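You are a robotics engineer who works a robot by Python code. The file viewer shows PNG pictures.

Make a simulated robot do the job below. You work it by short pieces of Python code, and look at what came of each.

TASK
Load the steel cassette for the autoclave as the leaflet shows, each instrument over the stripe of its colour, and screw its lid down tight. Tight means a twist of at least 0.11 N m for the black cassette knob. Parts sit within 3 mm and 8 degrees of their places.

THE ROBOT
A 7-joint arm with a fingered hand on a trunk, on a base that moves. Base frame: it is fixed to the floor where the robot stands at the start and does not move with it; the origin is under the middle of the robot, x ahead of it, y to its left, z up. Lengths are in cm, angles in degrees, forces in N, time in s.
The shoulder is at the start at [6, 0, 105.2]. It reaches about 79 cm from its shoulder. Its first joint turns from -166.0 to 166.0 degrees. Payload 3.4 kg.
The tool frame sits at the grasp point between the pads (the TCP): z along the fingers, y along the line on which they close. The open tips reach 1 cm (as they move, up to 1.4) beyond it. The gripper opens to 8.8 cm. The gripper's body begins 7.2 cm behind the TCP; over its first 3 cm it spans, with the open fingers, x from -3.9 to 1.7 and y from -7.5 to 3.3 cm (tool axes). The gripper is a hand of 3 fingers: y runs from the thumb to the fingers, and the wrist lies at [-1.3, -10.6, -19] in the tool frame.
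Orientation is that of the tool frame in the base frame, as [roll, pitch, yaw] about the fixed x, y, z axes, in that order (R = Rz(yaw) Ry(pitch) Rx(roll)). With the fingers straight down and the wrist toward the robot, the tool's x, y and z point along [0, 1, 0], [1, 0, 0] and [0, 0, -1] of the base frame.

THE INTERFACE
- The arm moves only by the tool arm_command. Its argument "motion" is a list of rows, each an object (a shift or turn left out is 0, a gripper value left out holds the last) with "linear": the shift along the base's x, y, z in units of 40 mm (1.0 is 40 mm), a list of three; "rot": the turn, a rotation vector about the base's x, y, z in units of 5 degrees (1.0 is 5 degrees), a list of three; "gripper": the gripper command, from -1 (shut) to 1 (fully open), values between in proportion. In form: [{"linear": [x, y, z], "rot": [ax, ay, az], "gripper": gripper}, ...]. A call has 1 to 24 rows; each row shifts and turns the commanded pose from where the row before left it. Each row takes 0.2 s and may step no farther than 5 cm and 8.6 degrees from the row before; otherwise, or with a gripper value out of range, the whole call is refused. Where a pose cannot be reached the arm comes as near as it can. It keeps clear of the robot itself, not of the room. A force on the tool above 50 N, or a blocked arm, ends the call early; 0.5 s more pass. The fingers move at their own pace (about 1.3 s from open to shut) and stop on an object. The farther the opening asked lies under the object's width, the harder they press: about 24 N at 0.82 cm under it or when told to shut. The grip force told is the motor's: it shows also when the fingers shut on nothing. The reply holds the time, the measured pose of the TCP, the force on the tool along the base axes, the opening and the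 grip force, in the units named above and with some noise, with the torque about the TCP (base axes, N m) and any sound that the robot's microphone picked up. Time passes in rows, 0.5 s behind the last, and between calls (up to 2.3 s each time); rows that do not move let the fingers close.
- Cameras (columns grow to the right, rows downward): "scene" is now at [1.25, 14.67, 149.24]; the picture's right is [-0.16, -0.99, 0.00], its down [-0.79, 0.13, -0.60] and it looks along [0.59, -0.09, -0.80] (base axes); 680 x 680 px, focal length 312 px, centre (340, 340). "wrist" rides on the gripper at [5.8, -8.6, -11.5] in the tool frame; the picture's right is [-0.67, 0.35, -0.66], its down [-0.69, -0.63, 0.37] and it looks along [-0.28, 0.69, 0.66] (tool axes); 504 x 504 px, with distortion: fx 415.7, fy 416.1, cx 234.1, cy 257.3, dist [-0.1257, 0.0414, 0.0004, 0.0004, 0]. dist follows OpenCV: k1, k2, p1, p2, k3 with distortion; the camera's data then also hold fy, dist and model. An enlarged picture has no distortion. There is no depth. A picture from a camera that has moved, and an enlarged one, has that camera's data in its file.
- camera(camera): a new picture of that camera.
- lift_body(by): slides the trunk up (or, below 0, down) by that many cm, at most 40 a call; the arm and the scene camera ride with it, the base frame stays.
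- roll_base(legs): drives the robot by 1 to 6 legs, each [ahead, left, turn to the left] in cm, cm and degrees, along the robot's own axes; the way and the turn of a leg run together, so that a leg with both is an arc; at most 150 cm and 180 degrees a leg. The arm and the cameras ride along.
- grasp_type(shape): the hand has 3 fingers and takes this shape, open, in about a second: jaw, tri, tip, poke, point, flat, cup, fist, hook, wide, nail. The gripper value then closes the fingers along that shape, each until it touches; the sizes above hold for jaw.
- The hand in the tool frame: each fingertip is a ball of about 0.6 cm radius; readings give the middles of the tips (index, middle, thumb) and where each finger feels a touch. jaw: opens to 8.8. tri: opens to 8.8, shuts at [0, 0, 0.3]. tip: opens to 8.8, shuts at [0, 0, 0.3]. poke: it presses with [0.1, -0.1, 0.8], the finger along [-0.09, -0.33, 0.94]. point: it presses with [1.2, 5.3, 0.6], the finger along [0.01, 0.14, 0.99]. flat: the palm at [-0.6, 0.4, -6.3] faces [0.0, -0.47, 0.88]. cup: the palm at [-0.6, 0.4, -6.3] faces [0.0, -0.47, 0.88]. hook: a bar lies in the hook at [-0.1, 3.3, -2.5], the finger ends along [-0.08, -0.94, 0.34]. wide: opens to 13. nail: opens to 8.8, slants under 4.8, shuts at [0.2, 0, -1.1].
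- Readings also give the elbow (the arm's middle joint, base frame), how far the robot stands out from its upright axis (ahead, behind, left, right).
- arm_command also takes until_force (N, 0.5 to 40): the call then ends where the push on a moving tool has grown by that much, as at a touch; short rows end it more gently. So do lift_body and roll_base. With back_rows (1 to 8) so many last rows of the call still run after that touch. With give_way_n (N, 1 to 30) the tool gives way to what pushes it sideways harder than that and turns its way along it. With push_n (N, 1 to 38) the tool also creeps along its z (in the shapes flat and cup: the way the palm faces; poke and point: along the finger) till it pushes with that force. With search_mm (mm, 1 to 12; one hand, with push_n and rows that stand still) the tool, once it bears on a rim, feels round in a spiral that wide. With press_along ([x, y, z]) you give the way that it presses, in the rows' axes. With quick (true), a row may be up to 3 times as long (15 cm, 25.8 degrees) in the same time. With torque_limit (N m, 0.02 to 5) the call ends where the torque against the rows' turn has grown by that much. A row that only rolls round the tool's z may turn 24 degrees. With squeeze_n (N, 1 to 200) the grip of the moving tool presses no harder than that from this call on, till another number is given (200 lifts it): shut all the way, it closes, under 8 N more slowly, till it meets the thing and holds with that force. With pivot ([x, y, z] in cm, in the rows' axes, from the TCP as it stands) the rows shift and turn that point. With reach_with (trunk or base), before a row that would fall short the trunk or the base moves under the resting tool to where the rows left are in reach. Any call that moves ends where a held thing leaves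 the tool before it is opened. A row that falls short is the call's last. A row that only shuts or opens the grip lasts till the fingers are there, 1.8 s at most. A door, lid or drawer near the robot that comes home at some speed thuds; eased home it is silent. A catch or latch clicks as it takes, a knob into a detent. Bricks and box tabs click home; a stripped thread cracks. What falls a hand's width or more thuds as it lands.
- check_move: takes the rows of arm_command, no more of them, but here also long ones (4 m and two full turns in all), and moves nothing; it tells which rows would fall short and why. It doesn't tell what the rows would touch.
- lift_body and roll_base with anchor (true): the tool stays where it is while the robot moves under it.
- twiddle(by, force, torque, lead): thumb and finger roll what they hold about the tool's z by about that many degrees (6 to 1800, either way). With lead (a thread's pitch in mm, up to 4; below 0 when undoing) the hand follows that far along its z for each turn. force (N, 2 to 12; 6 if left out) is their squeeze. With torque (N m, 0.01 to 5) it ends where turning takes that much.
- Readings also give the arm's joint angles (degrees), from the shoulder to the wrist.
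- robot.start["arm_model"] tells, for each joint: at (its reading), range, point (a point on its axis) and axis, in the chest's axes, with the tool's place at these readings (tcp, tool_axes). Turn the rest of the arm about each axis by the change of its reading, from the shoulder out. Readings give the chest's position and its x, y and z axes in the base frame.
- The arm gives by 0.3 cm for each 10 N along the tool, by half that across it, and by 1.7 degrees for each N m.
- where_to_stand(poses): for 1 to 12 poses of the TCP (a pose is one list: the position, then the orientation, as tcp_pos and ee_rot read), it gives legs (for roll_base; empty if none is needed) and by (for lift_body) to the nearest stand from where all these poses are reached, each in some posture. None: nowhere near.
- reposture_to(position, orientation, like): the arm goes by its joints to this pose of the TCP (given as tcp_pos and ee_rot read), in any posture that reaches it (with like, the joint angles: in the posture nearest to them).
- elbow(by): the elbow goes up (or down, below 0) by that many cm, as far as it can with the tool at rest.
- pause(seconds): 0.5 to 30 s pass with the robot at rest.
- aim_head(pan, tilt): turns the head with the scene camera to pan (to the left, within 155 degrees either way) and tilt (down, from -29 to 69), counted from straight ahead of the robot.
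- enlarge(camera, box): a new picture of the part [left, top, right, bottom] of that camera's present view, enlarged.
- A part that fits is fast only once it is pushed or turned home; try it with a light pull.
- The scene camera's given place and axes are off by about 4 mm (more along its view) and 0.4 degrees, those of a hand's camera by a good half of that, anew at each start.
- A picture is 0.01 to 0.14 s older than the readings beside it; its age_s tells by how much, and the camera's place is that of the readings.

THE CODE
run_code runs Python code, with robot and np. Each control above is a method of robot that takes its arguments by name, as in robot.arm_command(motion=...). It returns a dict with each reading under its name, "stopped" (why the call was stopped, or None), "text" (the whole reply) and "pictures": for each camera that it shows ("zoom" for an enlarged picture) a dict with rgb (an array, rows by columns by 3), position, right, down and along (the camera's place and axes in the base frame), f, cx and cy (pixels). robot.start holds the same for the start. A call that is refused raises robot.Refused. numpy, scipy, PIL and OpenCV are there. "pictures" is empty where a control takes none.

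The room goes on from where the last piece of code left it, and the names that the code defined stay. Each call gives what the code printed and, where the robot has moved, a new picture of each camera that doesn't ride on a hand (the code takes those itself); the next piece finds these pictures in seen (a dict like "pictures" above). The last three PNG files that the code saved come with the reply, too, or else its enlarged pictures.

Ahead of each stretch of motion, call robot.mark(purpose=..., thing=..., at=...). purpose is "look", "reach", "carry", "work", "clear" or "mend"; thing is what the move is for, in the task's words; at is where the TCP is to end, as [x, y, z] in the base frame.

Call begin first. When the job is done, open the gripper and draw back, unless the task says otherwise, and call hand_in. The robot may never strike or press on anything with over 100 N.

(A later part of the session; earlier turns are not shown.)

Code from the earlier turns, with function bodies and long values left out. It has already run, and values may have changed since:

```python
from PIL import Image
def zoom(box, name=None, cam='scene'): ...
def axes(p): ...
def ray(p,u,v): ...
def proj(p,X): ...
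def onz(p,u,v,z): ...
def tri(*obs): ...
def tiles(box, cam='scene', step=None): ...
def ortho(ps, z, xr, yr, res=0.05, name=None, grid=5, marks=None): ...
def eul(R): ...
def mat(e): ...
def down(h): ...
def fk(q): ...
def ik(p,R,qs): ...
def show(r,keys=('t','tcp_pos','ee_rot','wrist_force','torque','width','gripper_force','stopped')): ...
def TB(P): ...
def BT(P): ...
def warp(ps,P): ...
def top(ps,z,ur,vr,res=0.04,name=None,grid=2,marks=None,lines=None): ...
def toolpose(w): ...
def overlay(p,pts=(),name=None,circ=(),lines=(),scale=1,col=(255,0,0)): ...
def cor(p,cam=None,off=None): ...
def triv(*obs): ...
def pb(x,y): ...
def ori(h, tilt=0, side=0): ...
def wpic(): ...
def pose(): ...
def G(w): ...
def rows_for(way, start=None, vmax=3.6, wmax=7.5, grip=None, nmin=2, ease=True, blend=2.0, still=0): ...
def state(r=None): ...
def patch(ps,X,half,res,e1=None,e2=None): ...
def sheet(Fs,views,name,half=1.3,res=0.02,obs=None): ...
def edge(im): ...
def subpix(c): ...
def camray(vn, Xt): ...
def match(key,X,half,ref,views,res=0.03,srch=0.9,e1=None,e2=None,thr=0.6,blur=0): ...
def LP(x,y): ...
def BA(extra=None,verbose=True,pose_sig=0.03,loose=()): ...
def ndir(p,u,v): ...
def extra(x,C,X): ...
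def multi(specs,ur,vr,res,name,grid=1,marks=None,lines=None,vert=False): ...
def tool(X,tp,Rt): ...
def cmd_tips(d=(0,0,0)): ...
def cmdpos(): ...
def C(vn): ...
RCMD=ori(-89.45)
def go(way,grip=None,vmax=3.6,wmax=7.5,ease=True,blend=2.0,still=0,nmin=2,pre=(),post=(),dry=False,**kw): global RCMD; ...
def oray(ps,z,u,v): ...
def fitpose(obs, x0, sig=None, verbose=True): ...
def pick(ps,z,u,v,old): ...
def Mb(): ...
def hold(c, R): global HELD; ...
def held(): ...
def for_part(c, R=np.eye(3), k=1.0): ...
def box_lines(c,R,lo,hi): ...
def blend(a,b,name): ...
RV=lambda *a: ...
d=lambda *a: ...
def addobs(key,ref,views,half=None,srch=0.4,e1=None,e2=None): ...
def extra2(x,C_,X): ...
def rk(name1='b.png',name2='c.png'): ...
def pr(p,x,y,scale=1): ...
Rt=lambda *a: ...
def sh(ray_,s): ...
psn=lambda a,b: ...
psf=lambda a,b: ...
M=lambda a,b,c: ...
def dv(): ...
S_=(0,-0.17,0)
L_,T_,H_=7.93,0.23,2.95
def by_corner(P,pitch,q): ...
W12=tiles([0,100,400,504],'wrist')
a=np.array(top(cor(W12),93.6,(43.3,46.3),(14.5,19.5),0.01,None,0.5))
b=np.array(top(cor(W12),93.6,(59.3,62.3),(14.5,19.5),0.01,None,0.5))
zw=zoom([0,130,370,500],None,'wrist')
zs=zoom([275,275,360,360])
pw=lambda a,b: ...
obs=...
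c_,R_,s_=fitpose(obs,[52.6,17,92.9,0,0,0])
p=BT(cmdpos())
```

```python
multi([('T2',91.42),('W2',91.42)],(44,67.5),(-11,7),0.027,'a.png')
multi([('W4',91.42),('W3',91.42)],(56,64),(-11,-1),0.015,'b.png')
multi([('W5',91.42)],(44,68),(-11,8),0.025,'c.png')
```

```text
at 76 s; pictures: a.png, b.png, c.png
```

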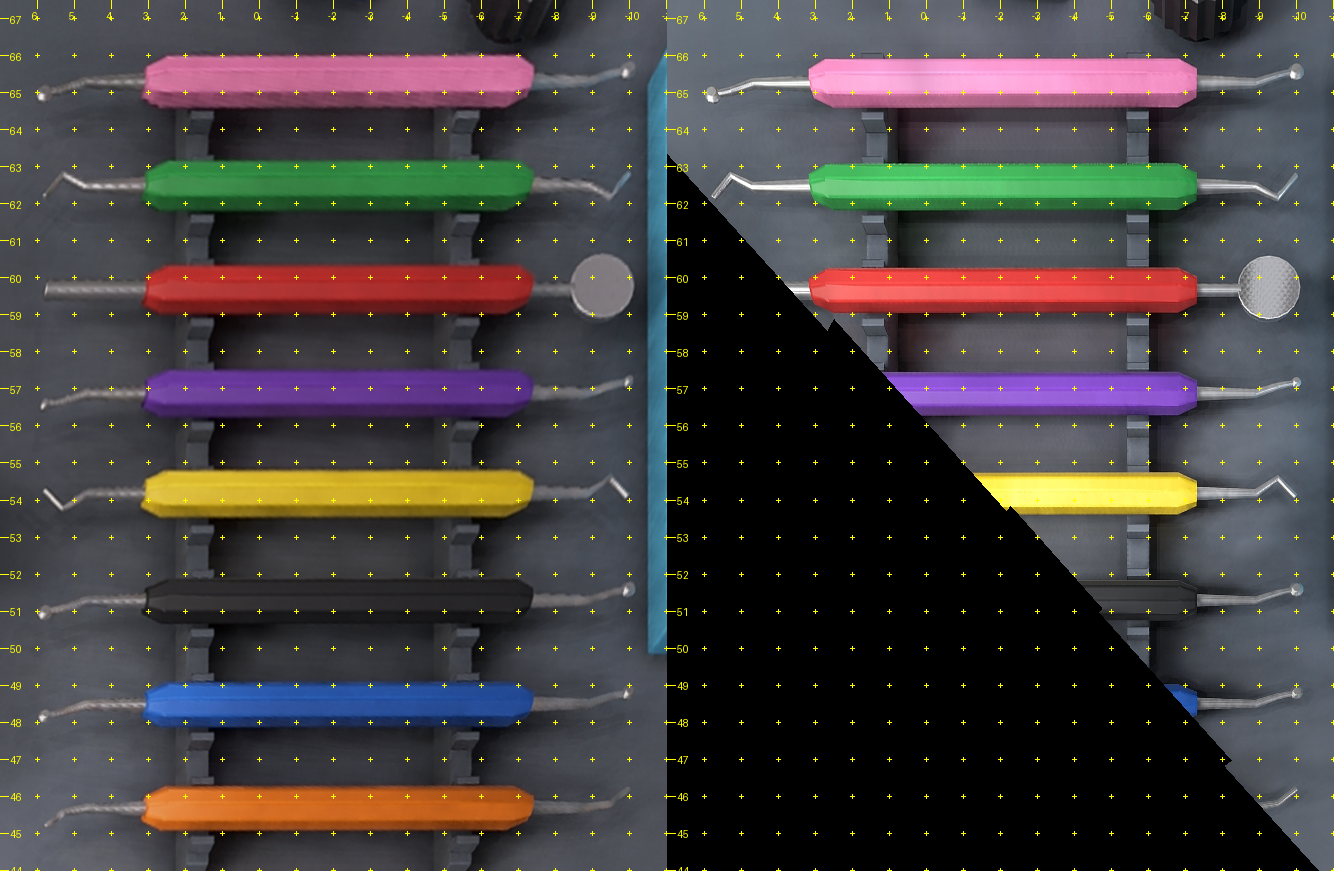

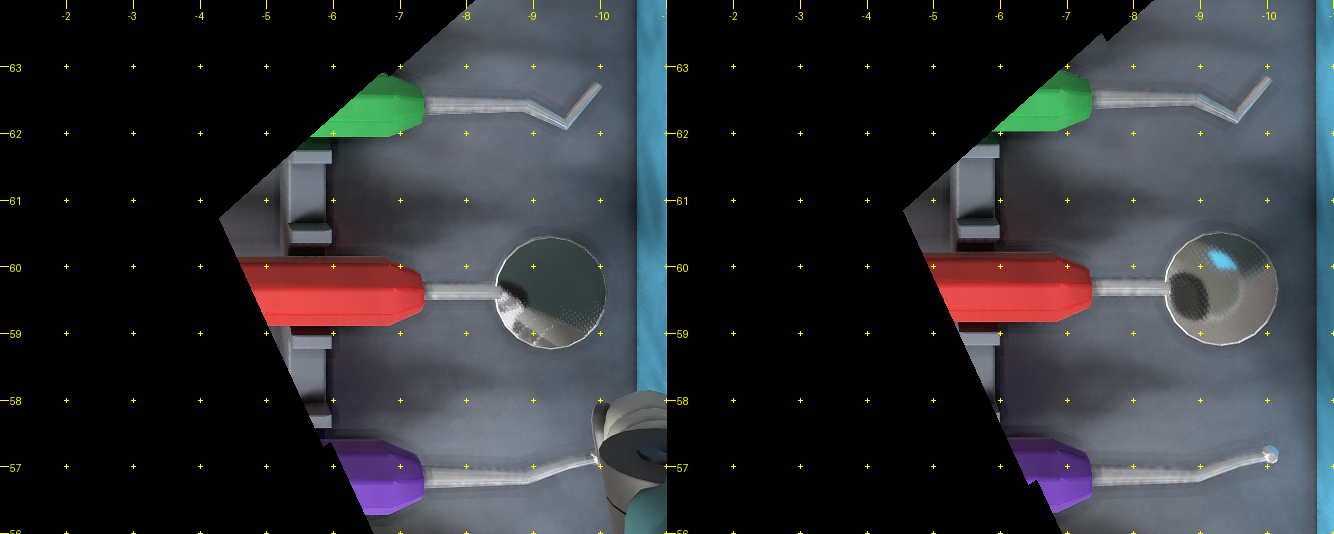

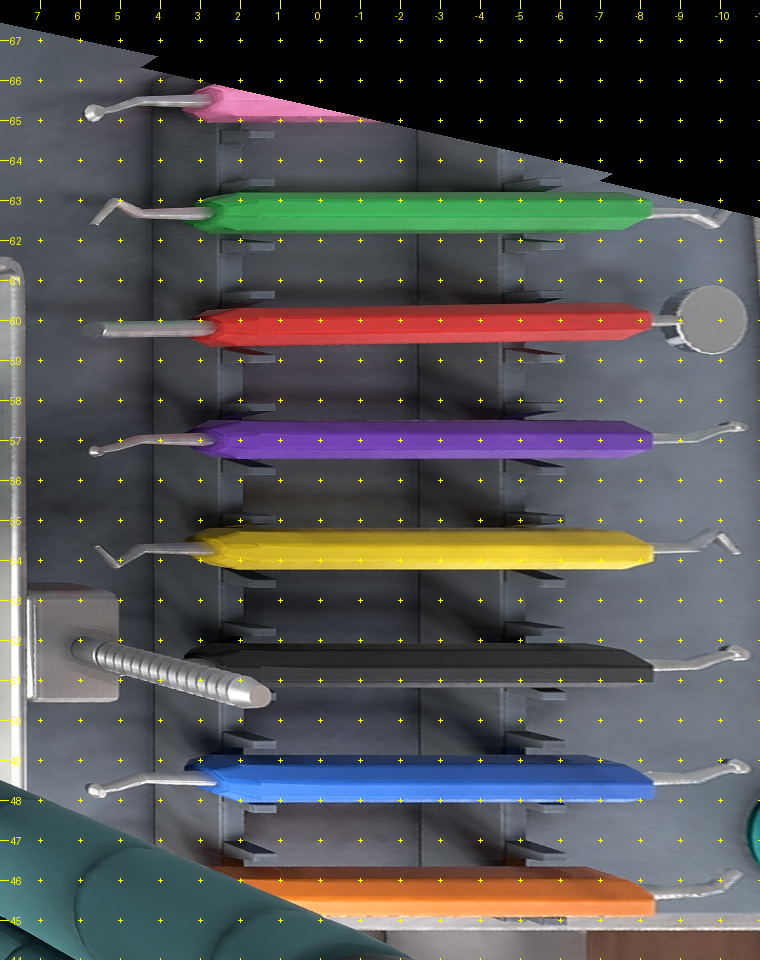

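```python
SRC=dict(pink=65.27,green=62.47,red=59.67,purple=56.87,yellow=54.1,black=51.3,blue=48.5,orange=45.7); SV=-2.11; SZ=91.42
DST={k:52.67+(i-3.5)*1.9 for i,k in enumerate('red orange yellow green blue purple pink black'.split())}; DV=26.15; DZ=91.72
robot.mark(purpose='clear', thing='yellow divider', at=list(TB([52.7,17.3,97])))
r=robot.arm_command(motion=[{'gripper':G(1.7)}]); state(r)
p=BT(cmdpos())
robot.mark(purpose='reach', thing='green instrument', at=list(TB([62.47,SV,92.0])))
way=[(p+[0,0,3.5],None),(p+[1.5,-3,6],ori(80)),((SRC['green']-0.5,SV+1.5,97),ori(0)),((SRC['green'],SV,95.5),ori(-1.5)),((SRC['green'],SV,93.6),None)]
go(way,dry=True)
r=go(way,still=1)
w=wpic(); Image.fromarray(w['rgb']).save('a.png')
W13=tiles([0,60,400,504],'wrist'); S13=tiles([195,280,365,380])
multi([(W13,SZ)],(55,68),(-11,7),0.02,'b.png')
multi([(S13,92.27)],(43,63),(10,36),0.025,'c.png')
```

```text
tcp(t) [52.66 17.23 92.72] head 90.75 z-axis [ 0.128  0.046 -0.991]
  t 76.9 F(t) [-0.1 -0.1 -0.1] T [0.02, 0.01, 0.01] w 1.81 gf 0.1 stop None q [68.1, 24.4, 85.2, 109.8, 16.1, 52.9, -88.4]
  tips [[0.43, 1.43, 0.27], [-0.95, 1.51, 0.39], [-0.02, -1.52, 0.18]]
  {'mean force': [-0.78, -0.63, 1.21], "joints allow a turn about the tool's z of": [50.0, -130.0]}
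17 every row is in reach
fingertips at the last pose, as now bent (base frame): [[62.8, 11.6, 93.2], [63.2, 10.2, 93.3], [60.1, 10.7, 93.3]]
tcp(t) [62.38 -2.31 93.5 ] head -1.57 z-axis [ 0.004  0.001 -1.   ]
  t 80.8 F(t) [-0.3  0.7  0.9] T [0.0, 0.02, -0.01] w 1.82 gf 0.1 stop None q [71.6, 10.4, 67.0, 107.5, -10.2, 31.5, 0.1]
  tips [[0.56, 1.39, 0.32], [-0.95, 1.51, 0.39], [-0.02, -1.52, 0.18]]
  {"joints allow a turn about the tool's z of": [130.0, -120.0]}
  cmd [62.46 -2.16 93.58]
at 81 s; pictures: scene, a.png, b.png, c.png
```

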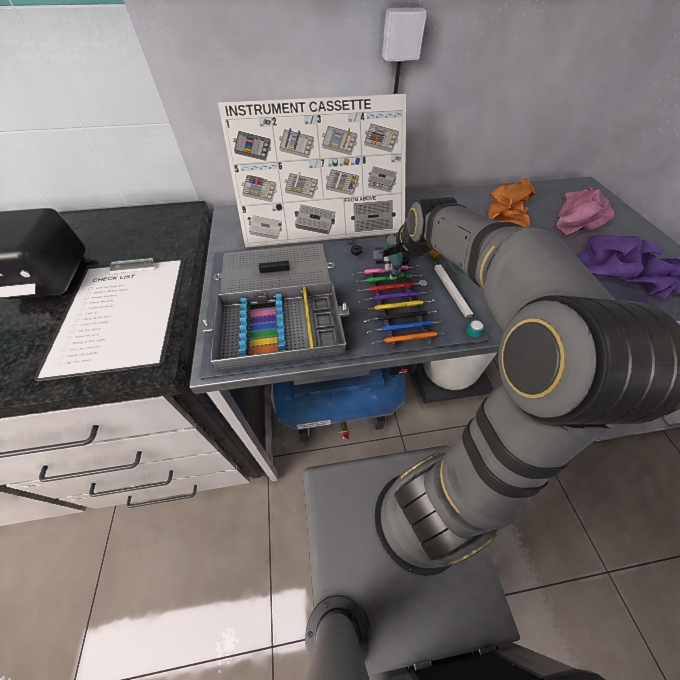

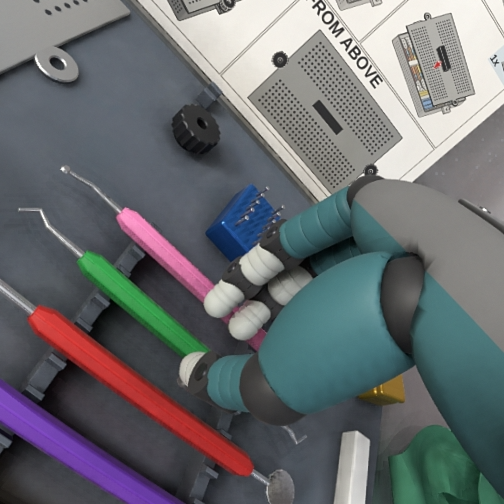

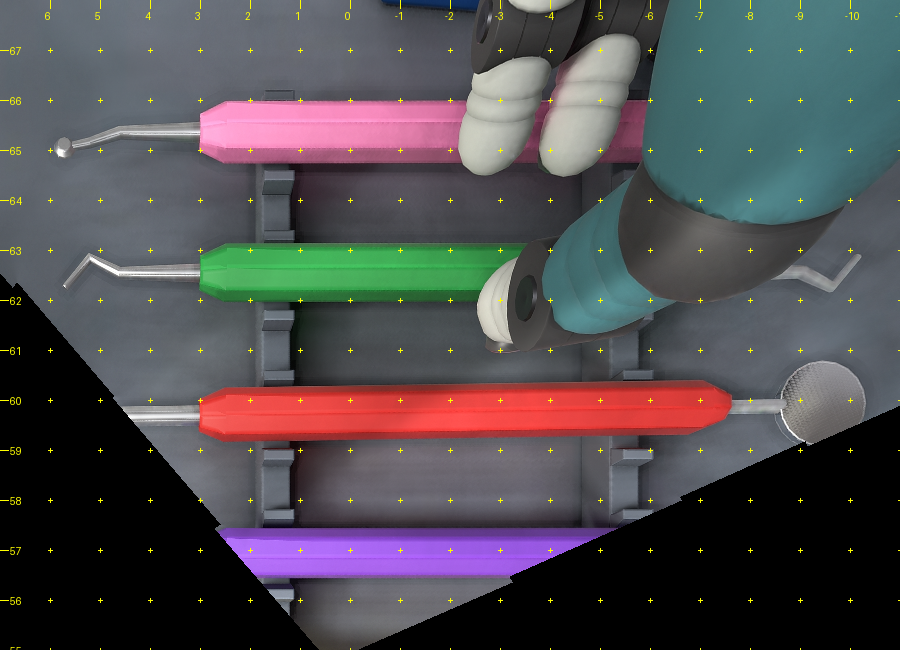

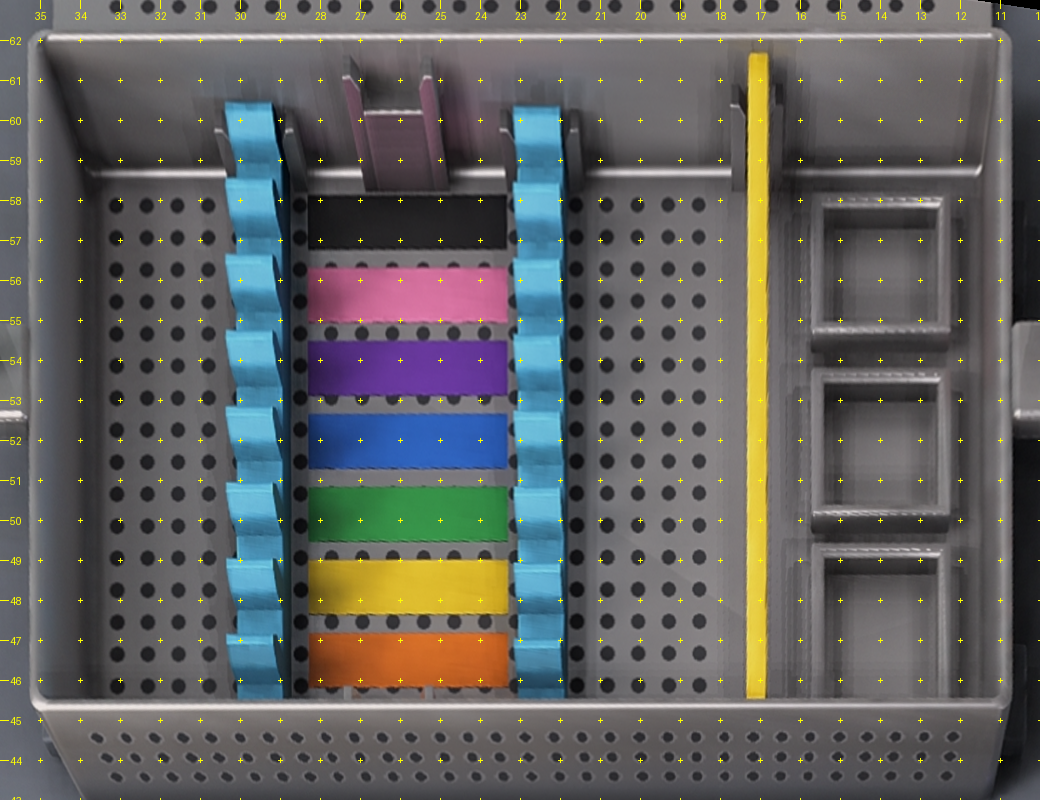

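```python
r=go([((62.62,-2.0,92.9),None),((62.62,-2.0,92.05),None)],vmax=0.6,blend=0.1,until_force=4)
r=robot.arm_command(motion=[{'gripper':-1},{}],squeeze_n=8); state(r)
w=wpic(); Image.fromarray(w['rgb']).save('a.png')
W13=tiles([0,60,400,504],'wrist')
multi([(W13,SZ)],(55,68),(-11,7),0.02,'b.png')
```

```text
tcp(t) [62.4  -2.08 92.18] head -1.45 z-axis [ 0.003  0.001 -1.   ]
  t 82.0 F(t) [ 0.8 -0.6 -0.4] T [0.01, 0.01, 0.0] w 1.82 gf 0.0 stop None q [68.8, 11.9, 64.6, 108.9, -13.1, 29.2, 2.4]
  tips [[0.56, 1.39, 0.32], [-0.95, 1.51, 0.39], [-0.02, -1.52, 0.18]]
  {"joints allow a turn about the tool's z of": [130.0, -120.0]}
  cmd [62.62 -2.01 92.04]
tcp(t) [62.66 -2.22 92.35] head -1.50 z-axis [ 0.009  0.    -1.   ]
  t 83.5 F(t) [ 3.9 -0.4  6.2] T [0.01, -0.04, 0.0] w 0.0 gf 5.1 stop None q [68.8, 11.9, 64.6, 108.5, -13.1, 29.4, 2.3]
  tips [[0.48, 0.15, 0.38], [-0.94, 0.51, 0.3], [0.0, -0.61, 0.03]]
  {'mean force': [1.77, 0.24, 1.99], 'touch': [[0.41, -0.11, 0.55], [-1.06, 0.19, 0.82], [0.12, -0.3, 0.49]], "joints allow a turn about the tool's z of": [130.0, -120.0]}
at 84 s; pictures: scene, a.png, b.png
```

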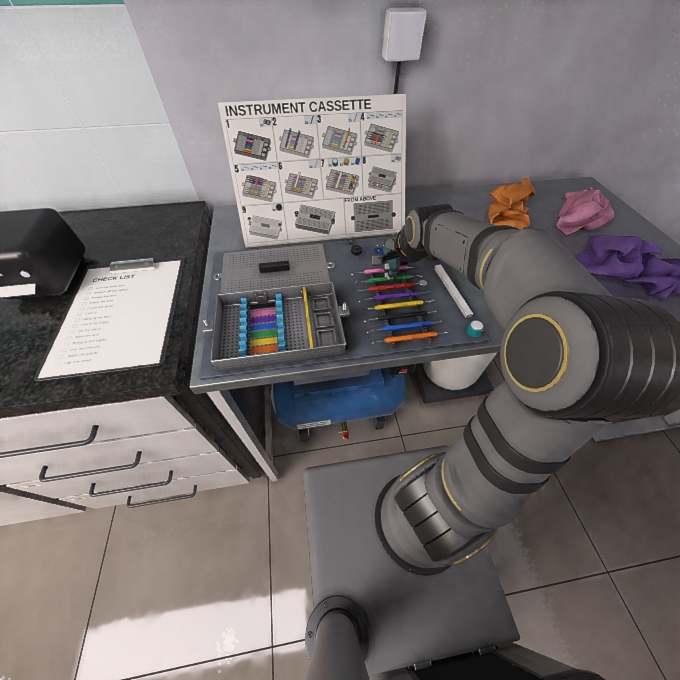

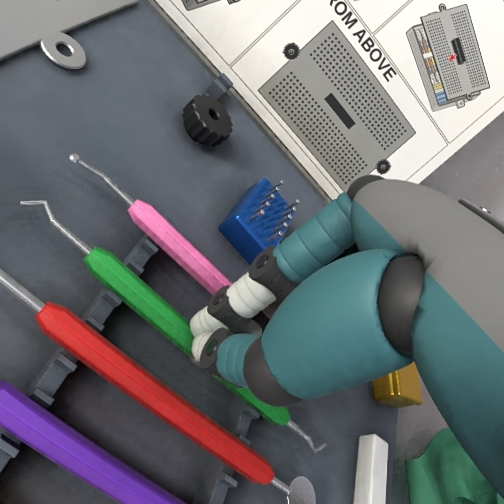

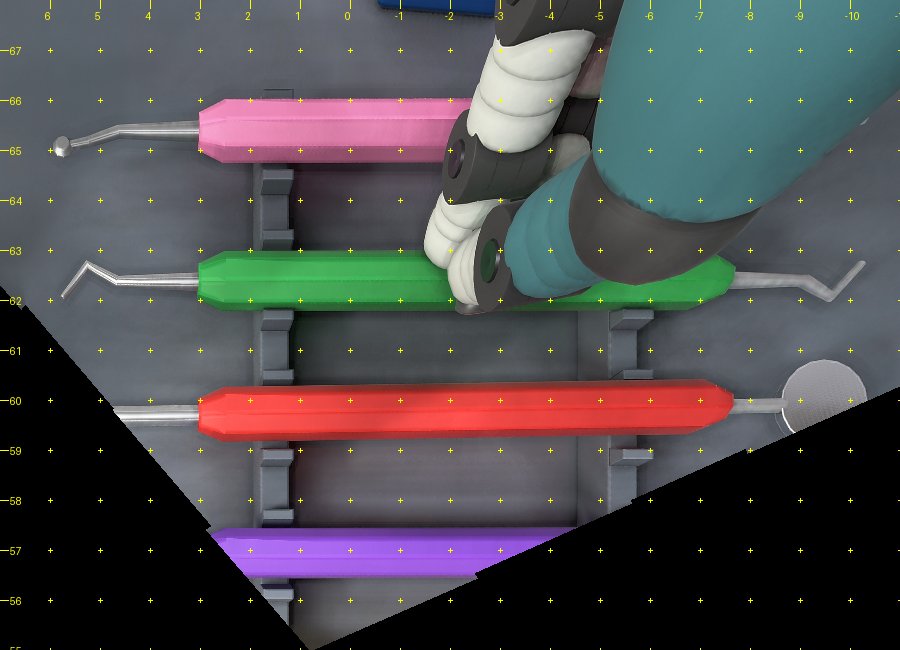

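```python
robot.mark(purpose='mend', thing='green instrument', at=list(TB([62.45,-2.1,91.75])))
r=robot.arm_command(motion=[{'gripper':G(1.6)}]); state(r)
r=go([((62.55,-2.0,91.62),None)],vmax=0.25,ease=False,until_force=4)
w=wpic(); Image.fromarray(w['rgb']).save('a.png')
W13=tiles([0,60,400,504],'wrist')
multi([(W13,SZ)],(55,68),(-11,7),0.02,'b.png')
```

```text
tcp(t) [62.45 -2.03 92.4 ] head -1.47 z-axis [ 0.005  0.002 -1.   ]
  t 85.4 F(t) [ 0.5  0.1 -0.7] T [-0.03, 0.02, 0.02] w 1.64 gf 0.0 stop None q [68.9, 11.7, 64.7, 108.6, -12.9, 29.4, 2.3]
  tips [[0.55, 1.42, 0.3], [-0.94, 1.36, 0.29], [-0.08, -1.46, 0.2]]
  {'mean force': [0.48, -0.34, 0.58], "joints allow a turn about the tool's z of": [130.0, -120.0]}
tcp(t) [62.6  -2.17 91.89] head -1.48 z-axis [ 0.008  0.    -1.   ]
  t 86.7 F(t) [-0.5  0.4  1.2] T [0.0, -0.02, 0.0] w 1.7 gf 0.1 stop stopped in row 2: the force on the tool changed by as much as was asked; the commanded pose now lies on the row's line, as far along as the tool got q [67.7, 12.2, 63.6, 109.1, -14.0, 28.4, 3.1]
  tips [[0.55, 1.42, 0.3], [-0.94, 1.36, 0.29], [-0.08, -1.46, 0.2]]
  {'touch': [None, [-0.91, 2.63, 0.11], None], "joints allow a turn about the tool's z of": [130.0, -120.0], 'stopped in row 2': "the force on the tool changed by as much as was asked; the commanded pose now lies on the row's line, as far along as the tool got"}
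  cmd [62.57 -2.01 91.8 ]
at 87 s; pictures: scene, a.png, b.png
```

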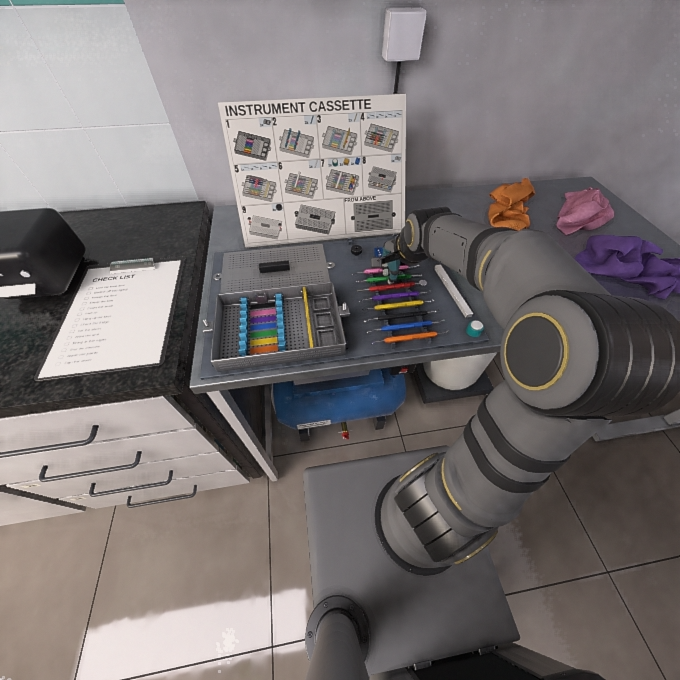

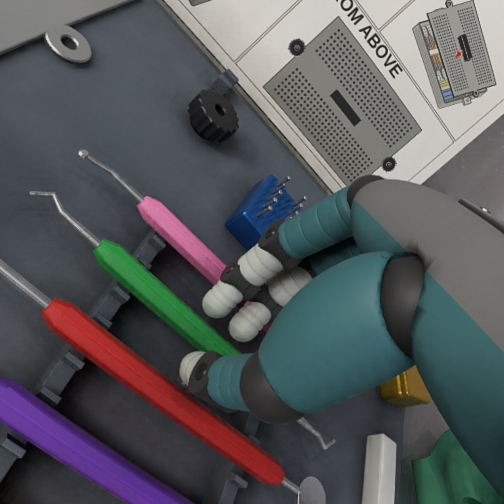

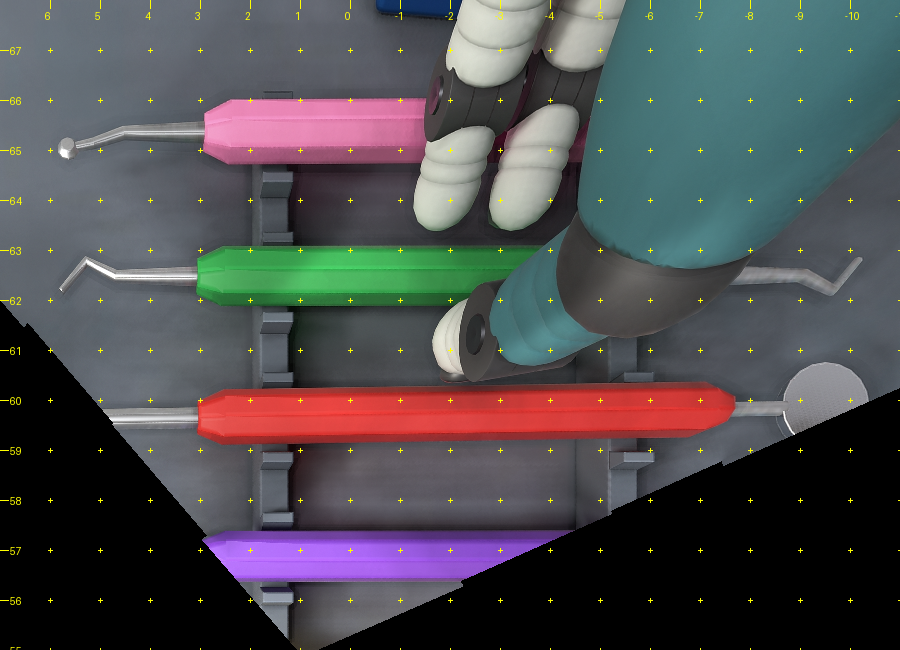

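```python
r=robot.arm_command(motion=[{'gripper':G(1.15),'linear':d(-0.08,0,-0.06)},{'linear':d(0,0,-0.14)},{'gripper':-1},{}],squeeze_n=8); state(r)
w=wpic(); Image.fromarray(w['rgb']).save('a.png')
W13=tiles([0,60,400,504],'wrist')
multi([(W13,SZ)],(55,68),(-11,7),0.02,'b.png')
```

```text
tcp(t) [62.56 -2.   91.7 ] head -1.41 z-axis [ 0.009  0.    -1.   ]
  t 88.4 F(t) [ 0.5 -0.1  3.4] T [-0.02, -0.01, 0.02] w 1.1 gf 8.2 stop None q [68.1, 11.9, 63.9, 109.5, -13.6, 28.1, 2.8]
  tips [[0.53, 0.91, 0.31], [-0.91, 1.03, 0.34], [0.04, -0.76, 0.14]]
  {'mean force': [0.21, -0.42, 2.97], 'touch': [[0.53, 0.48, 0.29], [-0.98, 0.51, 0.25], [0.12, -0.41, 0.25]], "joints allow a turn about the tool's z of": [130.0, -120.0]}
at 88 s; pictures: scene, a.png, b.png
```

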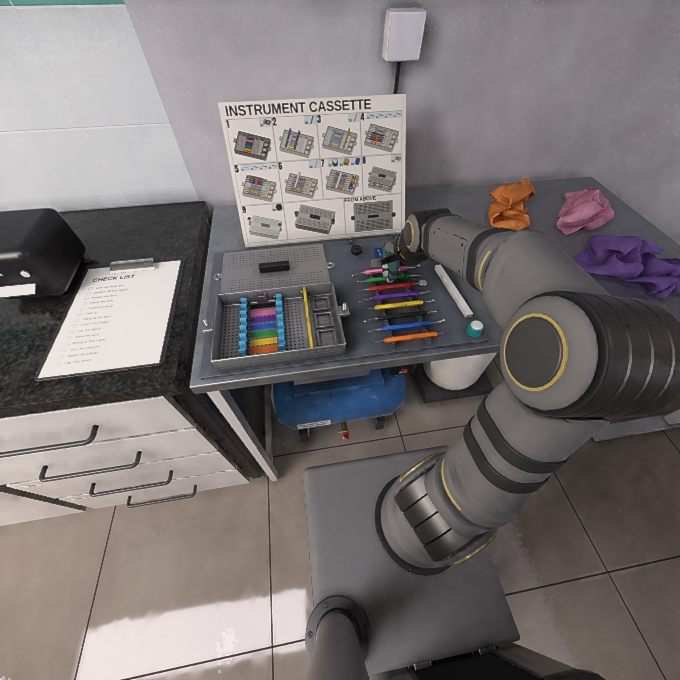

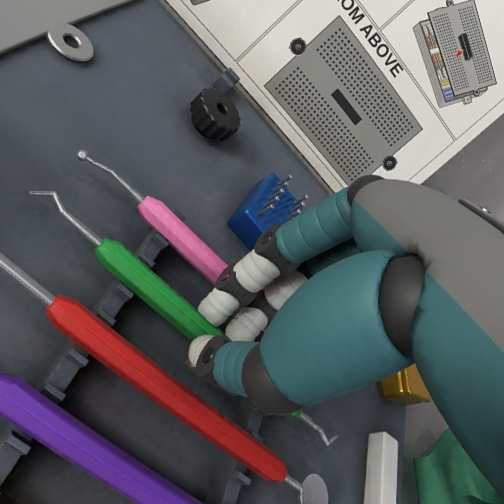

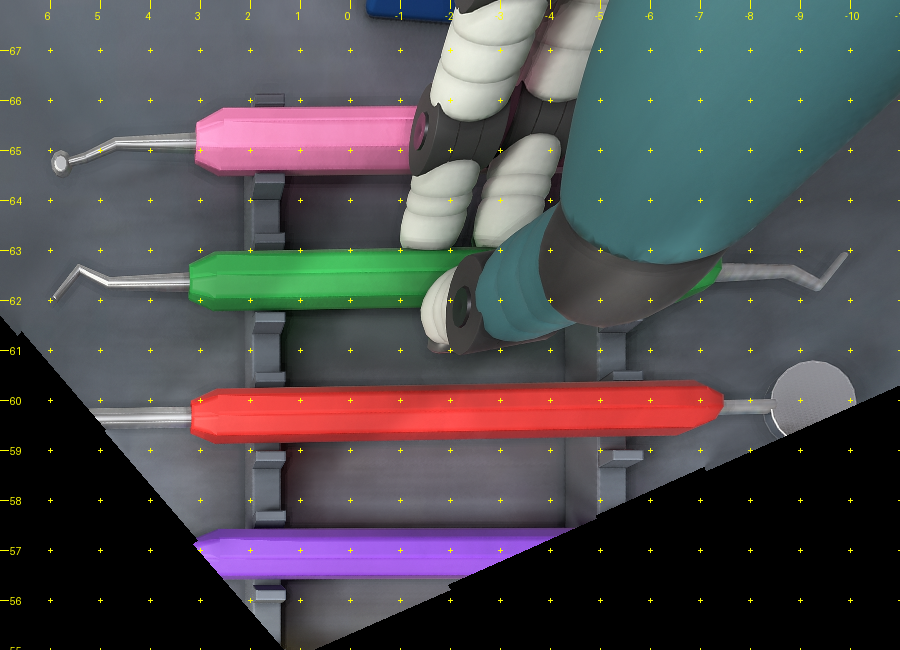

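```python
robot.mark(purpose='carry', thing='green instrument', at=list(TB([DST['green'],DV,92.0])))
p=BT(cmdpos()); u=DST['green']
way=[(p+[0,0,2.2],None),(p+[-1,3,6.3],ori(-2.4)),((u+0.6,DV-3,98),None),((u,DV-0.1,96),None),((u,DV-0.1,93.3),None)]
r=go(way,still=1)
w=wpic(); Image.fromarray(w['rgb']).save('a.png')
W14=tiles([0,60,400,504],'wrist'); S14=tiles([195,260,460,380])
multi([(W14,93.0),(W14,92.27)],(47,58),(16,36),0.02,'b.png',vert=True)
multi([(S14,93.0)],(44,68),(-11,36),0.035,'c.png')
```

```text
tcp(t) [62.29 -1.4  94.27] head -1.44 z-axis [ 0.008  0.    -1.   ]
  t 89.9 F(t) [-0.2 -0.2  0.1] T [0.01, -0.02, 0.02] w 0.01 gf 3.4 stop stopped in row 3: the held thing left the tool; the commanded pose is now the measured one q [59.5, 6.1, 53.6, 107.4, -1.9, 31.7, -5.1]
  tips [[0.48, 0.5, 0.44], [-0.93, 0.54, 0.29], [-0.01, -0.58, 0.22]]
  {"joints allow a turn about the tool's z of": [130.0, -120.0], 'stopped in row 3': 'the held thing left the tool; the commanded pose is now the measured one'}
  cmd [62.37 -1.4  94.12]
at 90 s; pictures: scene, a.png, b.png, c.png
```

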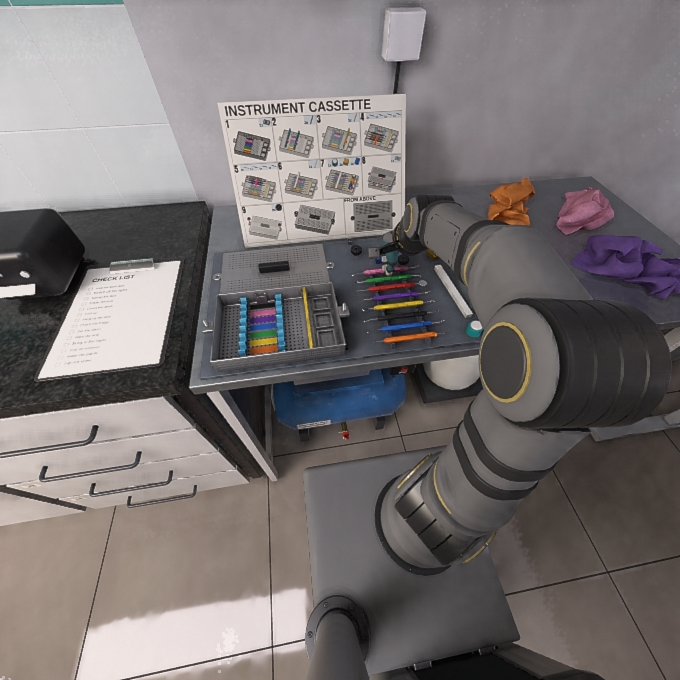

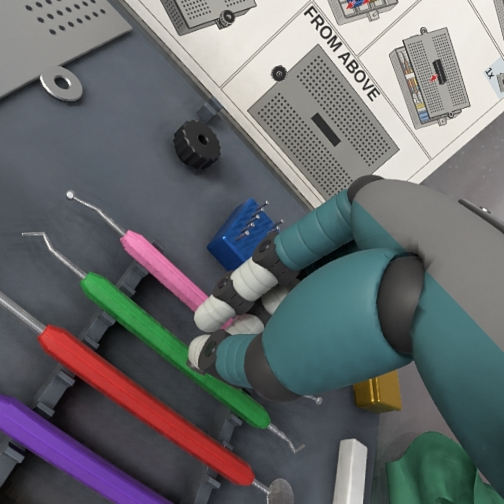

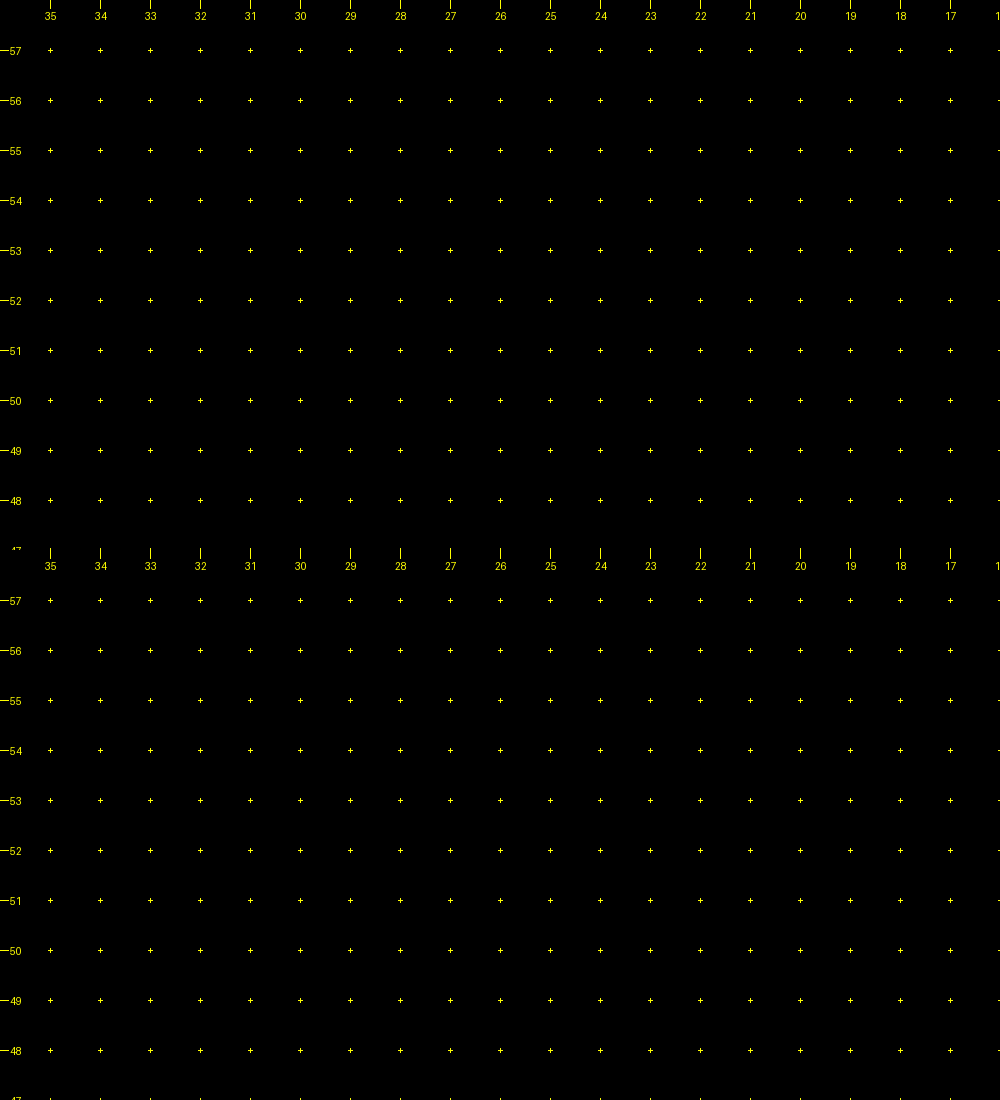

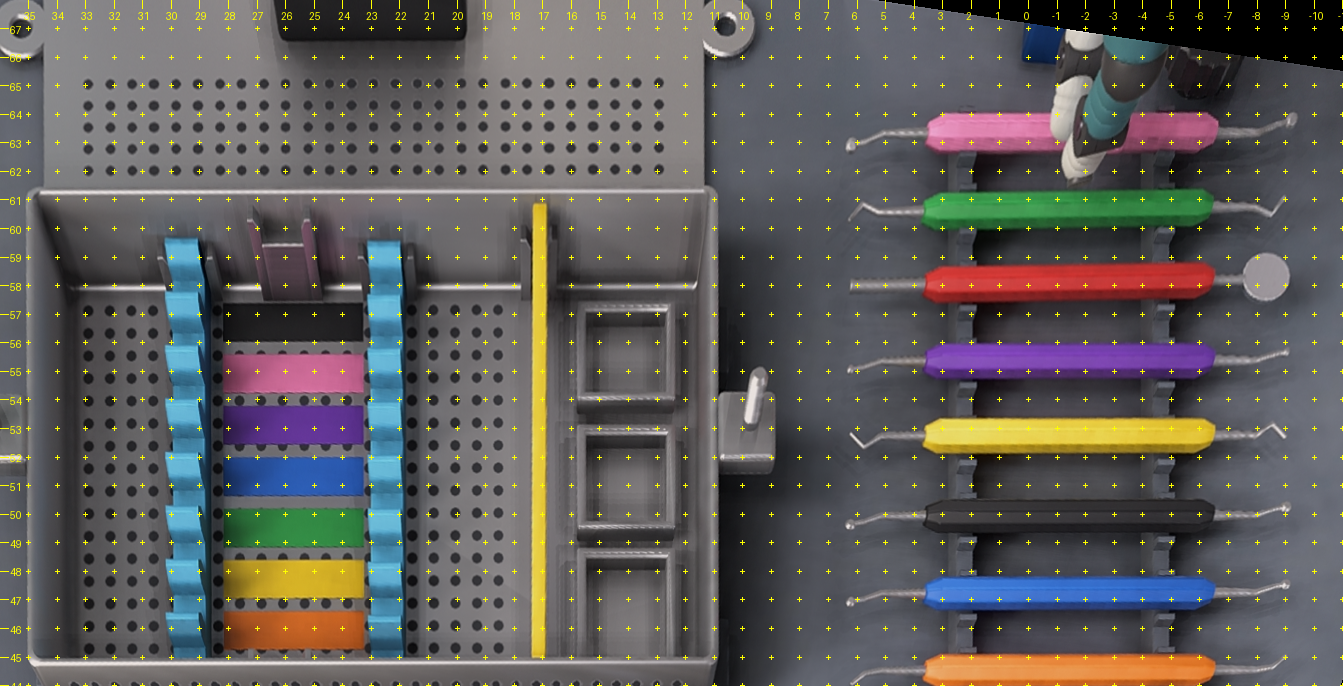

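```python
RCMD=pose()[1]
r=robot.grasp_type(shape='tip'); state(r); print(r['text'])
r=go([((62.45,-2.1,93.4),ori(0))],grip=1.7,vmax=0.4,still=3)
w=wpic(); Image.fromarray(w['rgb']).save('a.png')
W13=tiles([0,60,400,504],'wrist')
multi([(W13,SZ)],(55,68),(-11,7),0.02,'b.png')
zoom([365,235,425,295],'c.png');
```

```text
tcp(t) [62.28 -1.4  94.27] head -1.47 z-axis [ 0.008  0.    -1.   ]
  t 90.8 F(t) [-0.2  0.   0.7] T [-0.03, 0.0, 0.01] w 7.96 gf 0.1 stop None q [59.5, 6.1, 53.6, 107.4, -1.9, 31.6, -5.1]
  tips [[0.11, 4.47, 0.41], [-0.69, -0.48, -3.78], [-0.03, -4.8, 0.16]]
t: 90.8
tcp_pos: [61.39, 11.58, 94.12]
ee_rot: [179.5, -0.1, 100.5]
wrist_force: [-0.2, 0.0, 0.7]
torque: [-0.03, 0.0, 0.01]
width: 7.96
gripper_force: 0.1
shape: tip
fingertips: [[0.11, 4.47, 0.41], [-0.69, -0.48, -3.78], [-0.03, -4.8, 0.16]]
joint angles: [59.5, 6.1, 53.6, 107.4, -1.9, 31.6, -5.1]
elbow: [20.91, 4.7, 120.73]
trunk travel left (down, up): [-42.6, 16.4]
robot x, y, heading: [10.11, 5.35, 11.8]
stands out: [56.9, 26.3, 27.9, 26.7]
chest position: [9.74, 5.14, 95.32]
chest axes: [[0.9788, 0.2049, 0.0004], [-0.2049, 0.9788, -0.0004], [-0.0004, 0.0003, 1.0]]
head pan, tilt: [-9.1, 53.4]
tcp(t) [62.47 -2.1  93.34] head -0.01 z-axis [ 0.001  0.001 -1.   ]
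  t 97.0 F(t) [0.4 0.1 0. ] T [-0.03, 0.01, -0.01] w 1.53 gf 0.0 stop None q [59.8, 8.4, 53.3, 107.1, -2.2, 31.1, -7.6]
  tips [[0.04, 1.34, 0.26], [-0.69, -0.25, -3.92], [0.0, -1.43, 0.31]]
  {'mean force': [-0.08, -0.19, -0.05], "joints allow a turn about the tool's z of": [130.0, -120.0]}
  cmd [62.42 -2.13 93.24]
at 97 s; pictures: scene, a.png, b.png, c.png
```

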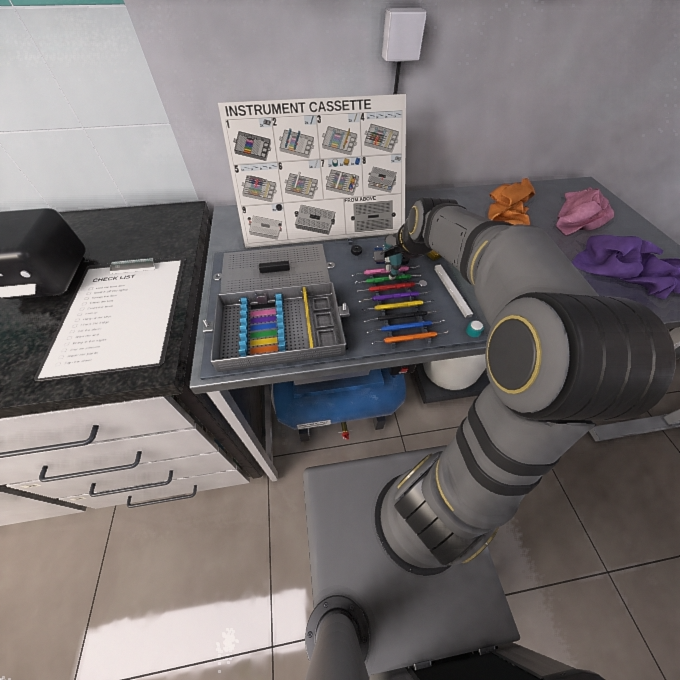

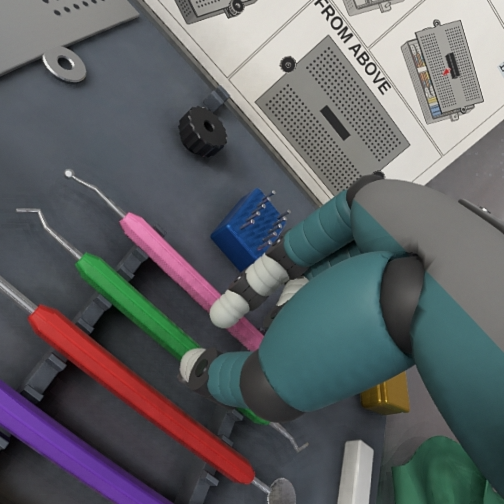

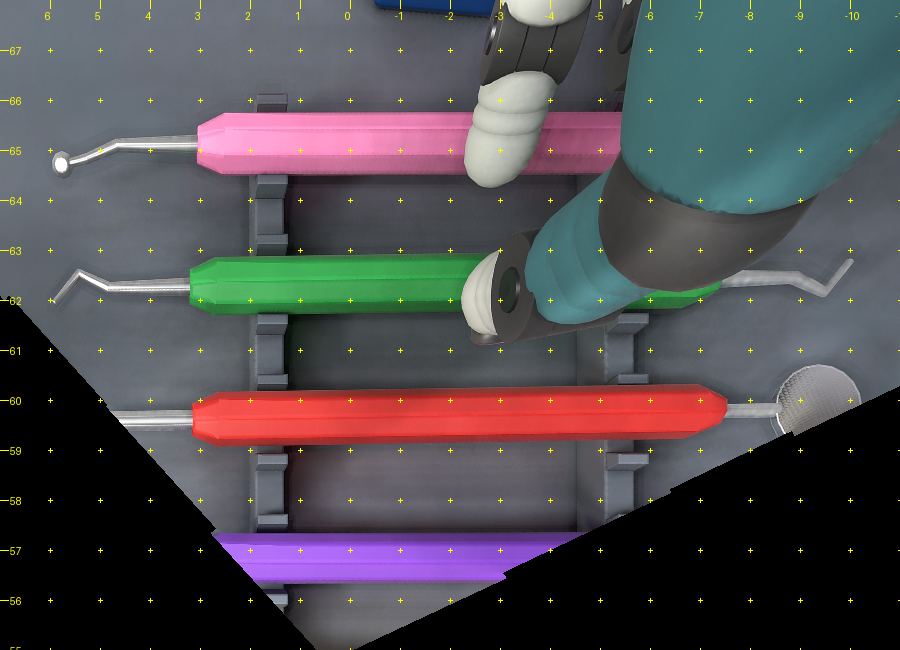

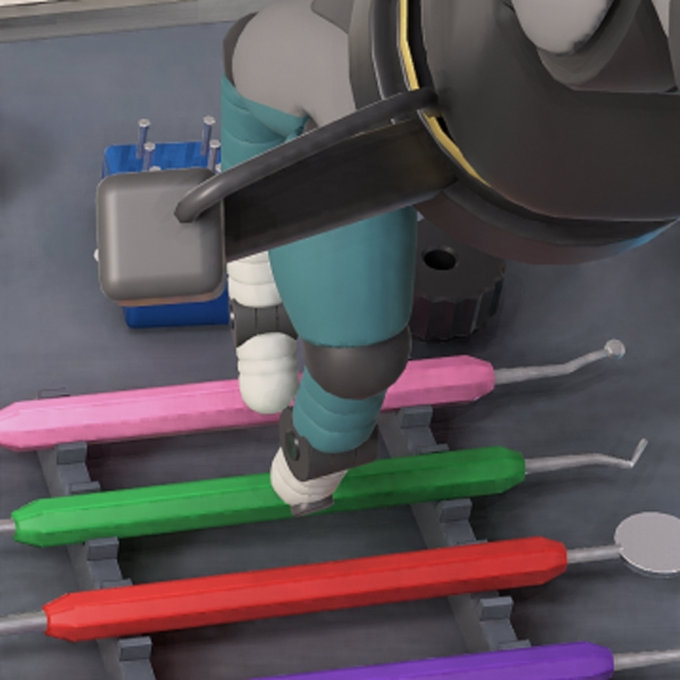

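```python
r=go([((62.4,-2.1,92.6),ori(0.5)),((62.4,-2.1,91.58),None)],vmax=0.6,blend=0.1,until_force=4,still=1,squeeze_n=10)
r=robot.arm_command(motion=[{'gripper':-1},{}]); state(r)
wprev=wpic(); p=BT(cmdpos())
r=go([(p+[0,0,0.9],None)],vmax=0.4,still=2)
w=wpic(); blend(wprev,w,'a.png')
zoom([160,270,280,390],'b.png','wrist'); zoom([375,250,415,290],'c.png');
```

```text
tcp(t) [62.46 -2.18 91.76] head 0.44 z-axis [ 0.002  0.002 -1.   ]
  t 98.3 F(t) [ 0.8  0.3 -0.1] T [-0.03, 0.01, 0.01] w 1.49 gf 0.0 stop None q [58.7, 9.9, 52.5, 108.9, -3.8, 28.3, -7.2]
  tips [[0.0, 1.38, 0.44], [-0.69, -0.25, -3.92], [0.0, -1.43, 0.31]]
  {"joints allow a turn about the tool's z of": [140.0, -120.0]}
  cmd [62.39 -2.08 91.64]
tcp(t) [62.46 -2.17 91.76] head 0.43 z-axis [ 0.002  0.002 -1.   ]
  t 99.7 F(t) [-0.9  0.6  0.2] T [-0.04, 0.02, 0.0] w 0.26 gf 10.1 stop None q [58.8, 9.9, 52.5, 108.9, -3.8, 28.3, -7.2]
  tips [[0.15, 0.78, 0.38], [-0.67, -0.25, -4.48], [0.03, -0.87, 0.17]]
  {'mean force': [-0.13, -0.23, 0.15], 'touch': [[0.03, 0.57, 0.43], None, [-0.05, -0.51, 0.24]], "joints allow a turn about the tool's z of": [140.0, -120.0]}
tcp(t) [62.31 -2.2  92.47] head 0.52 z-axis [ 0.001  0.    -1.   ]
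  t 101.0 F(t) [ 1.1  0.2 -0.2] T [0.01, 0.03, -0.03] w 0.22 gf 9.4 stop None q [59.9, 8.8, 53.1, 108.2, -1.9, 29.8, -8.8]
  tips [[0.15, 0.78, 0.38], [-0.72, -0.34, -4.88], [0.03, -0.87, 0.17]]
  {'mean force': [-0.26, 0.06, 0.14], 'touch': [[0.12, 0.49, 0.44], None, [-0.01, -0.54, 0.3]], "joints allow a turn about the tool's z of": [130.0, -120.0]}
  cmd [62.43 -2.11 92.49]
at 101 s; pictures: scene, a.png, b.png, c.png
```

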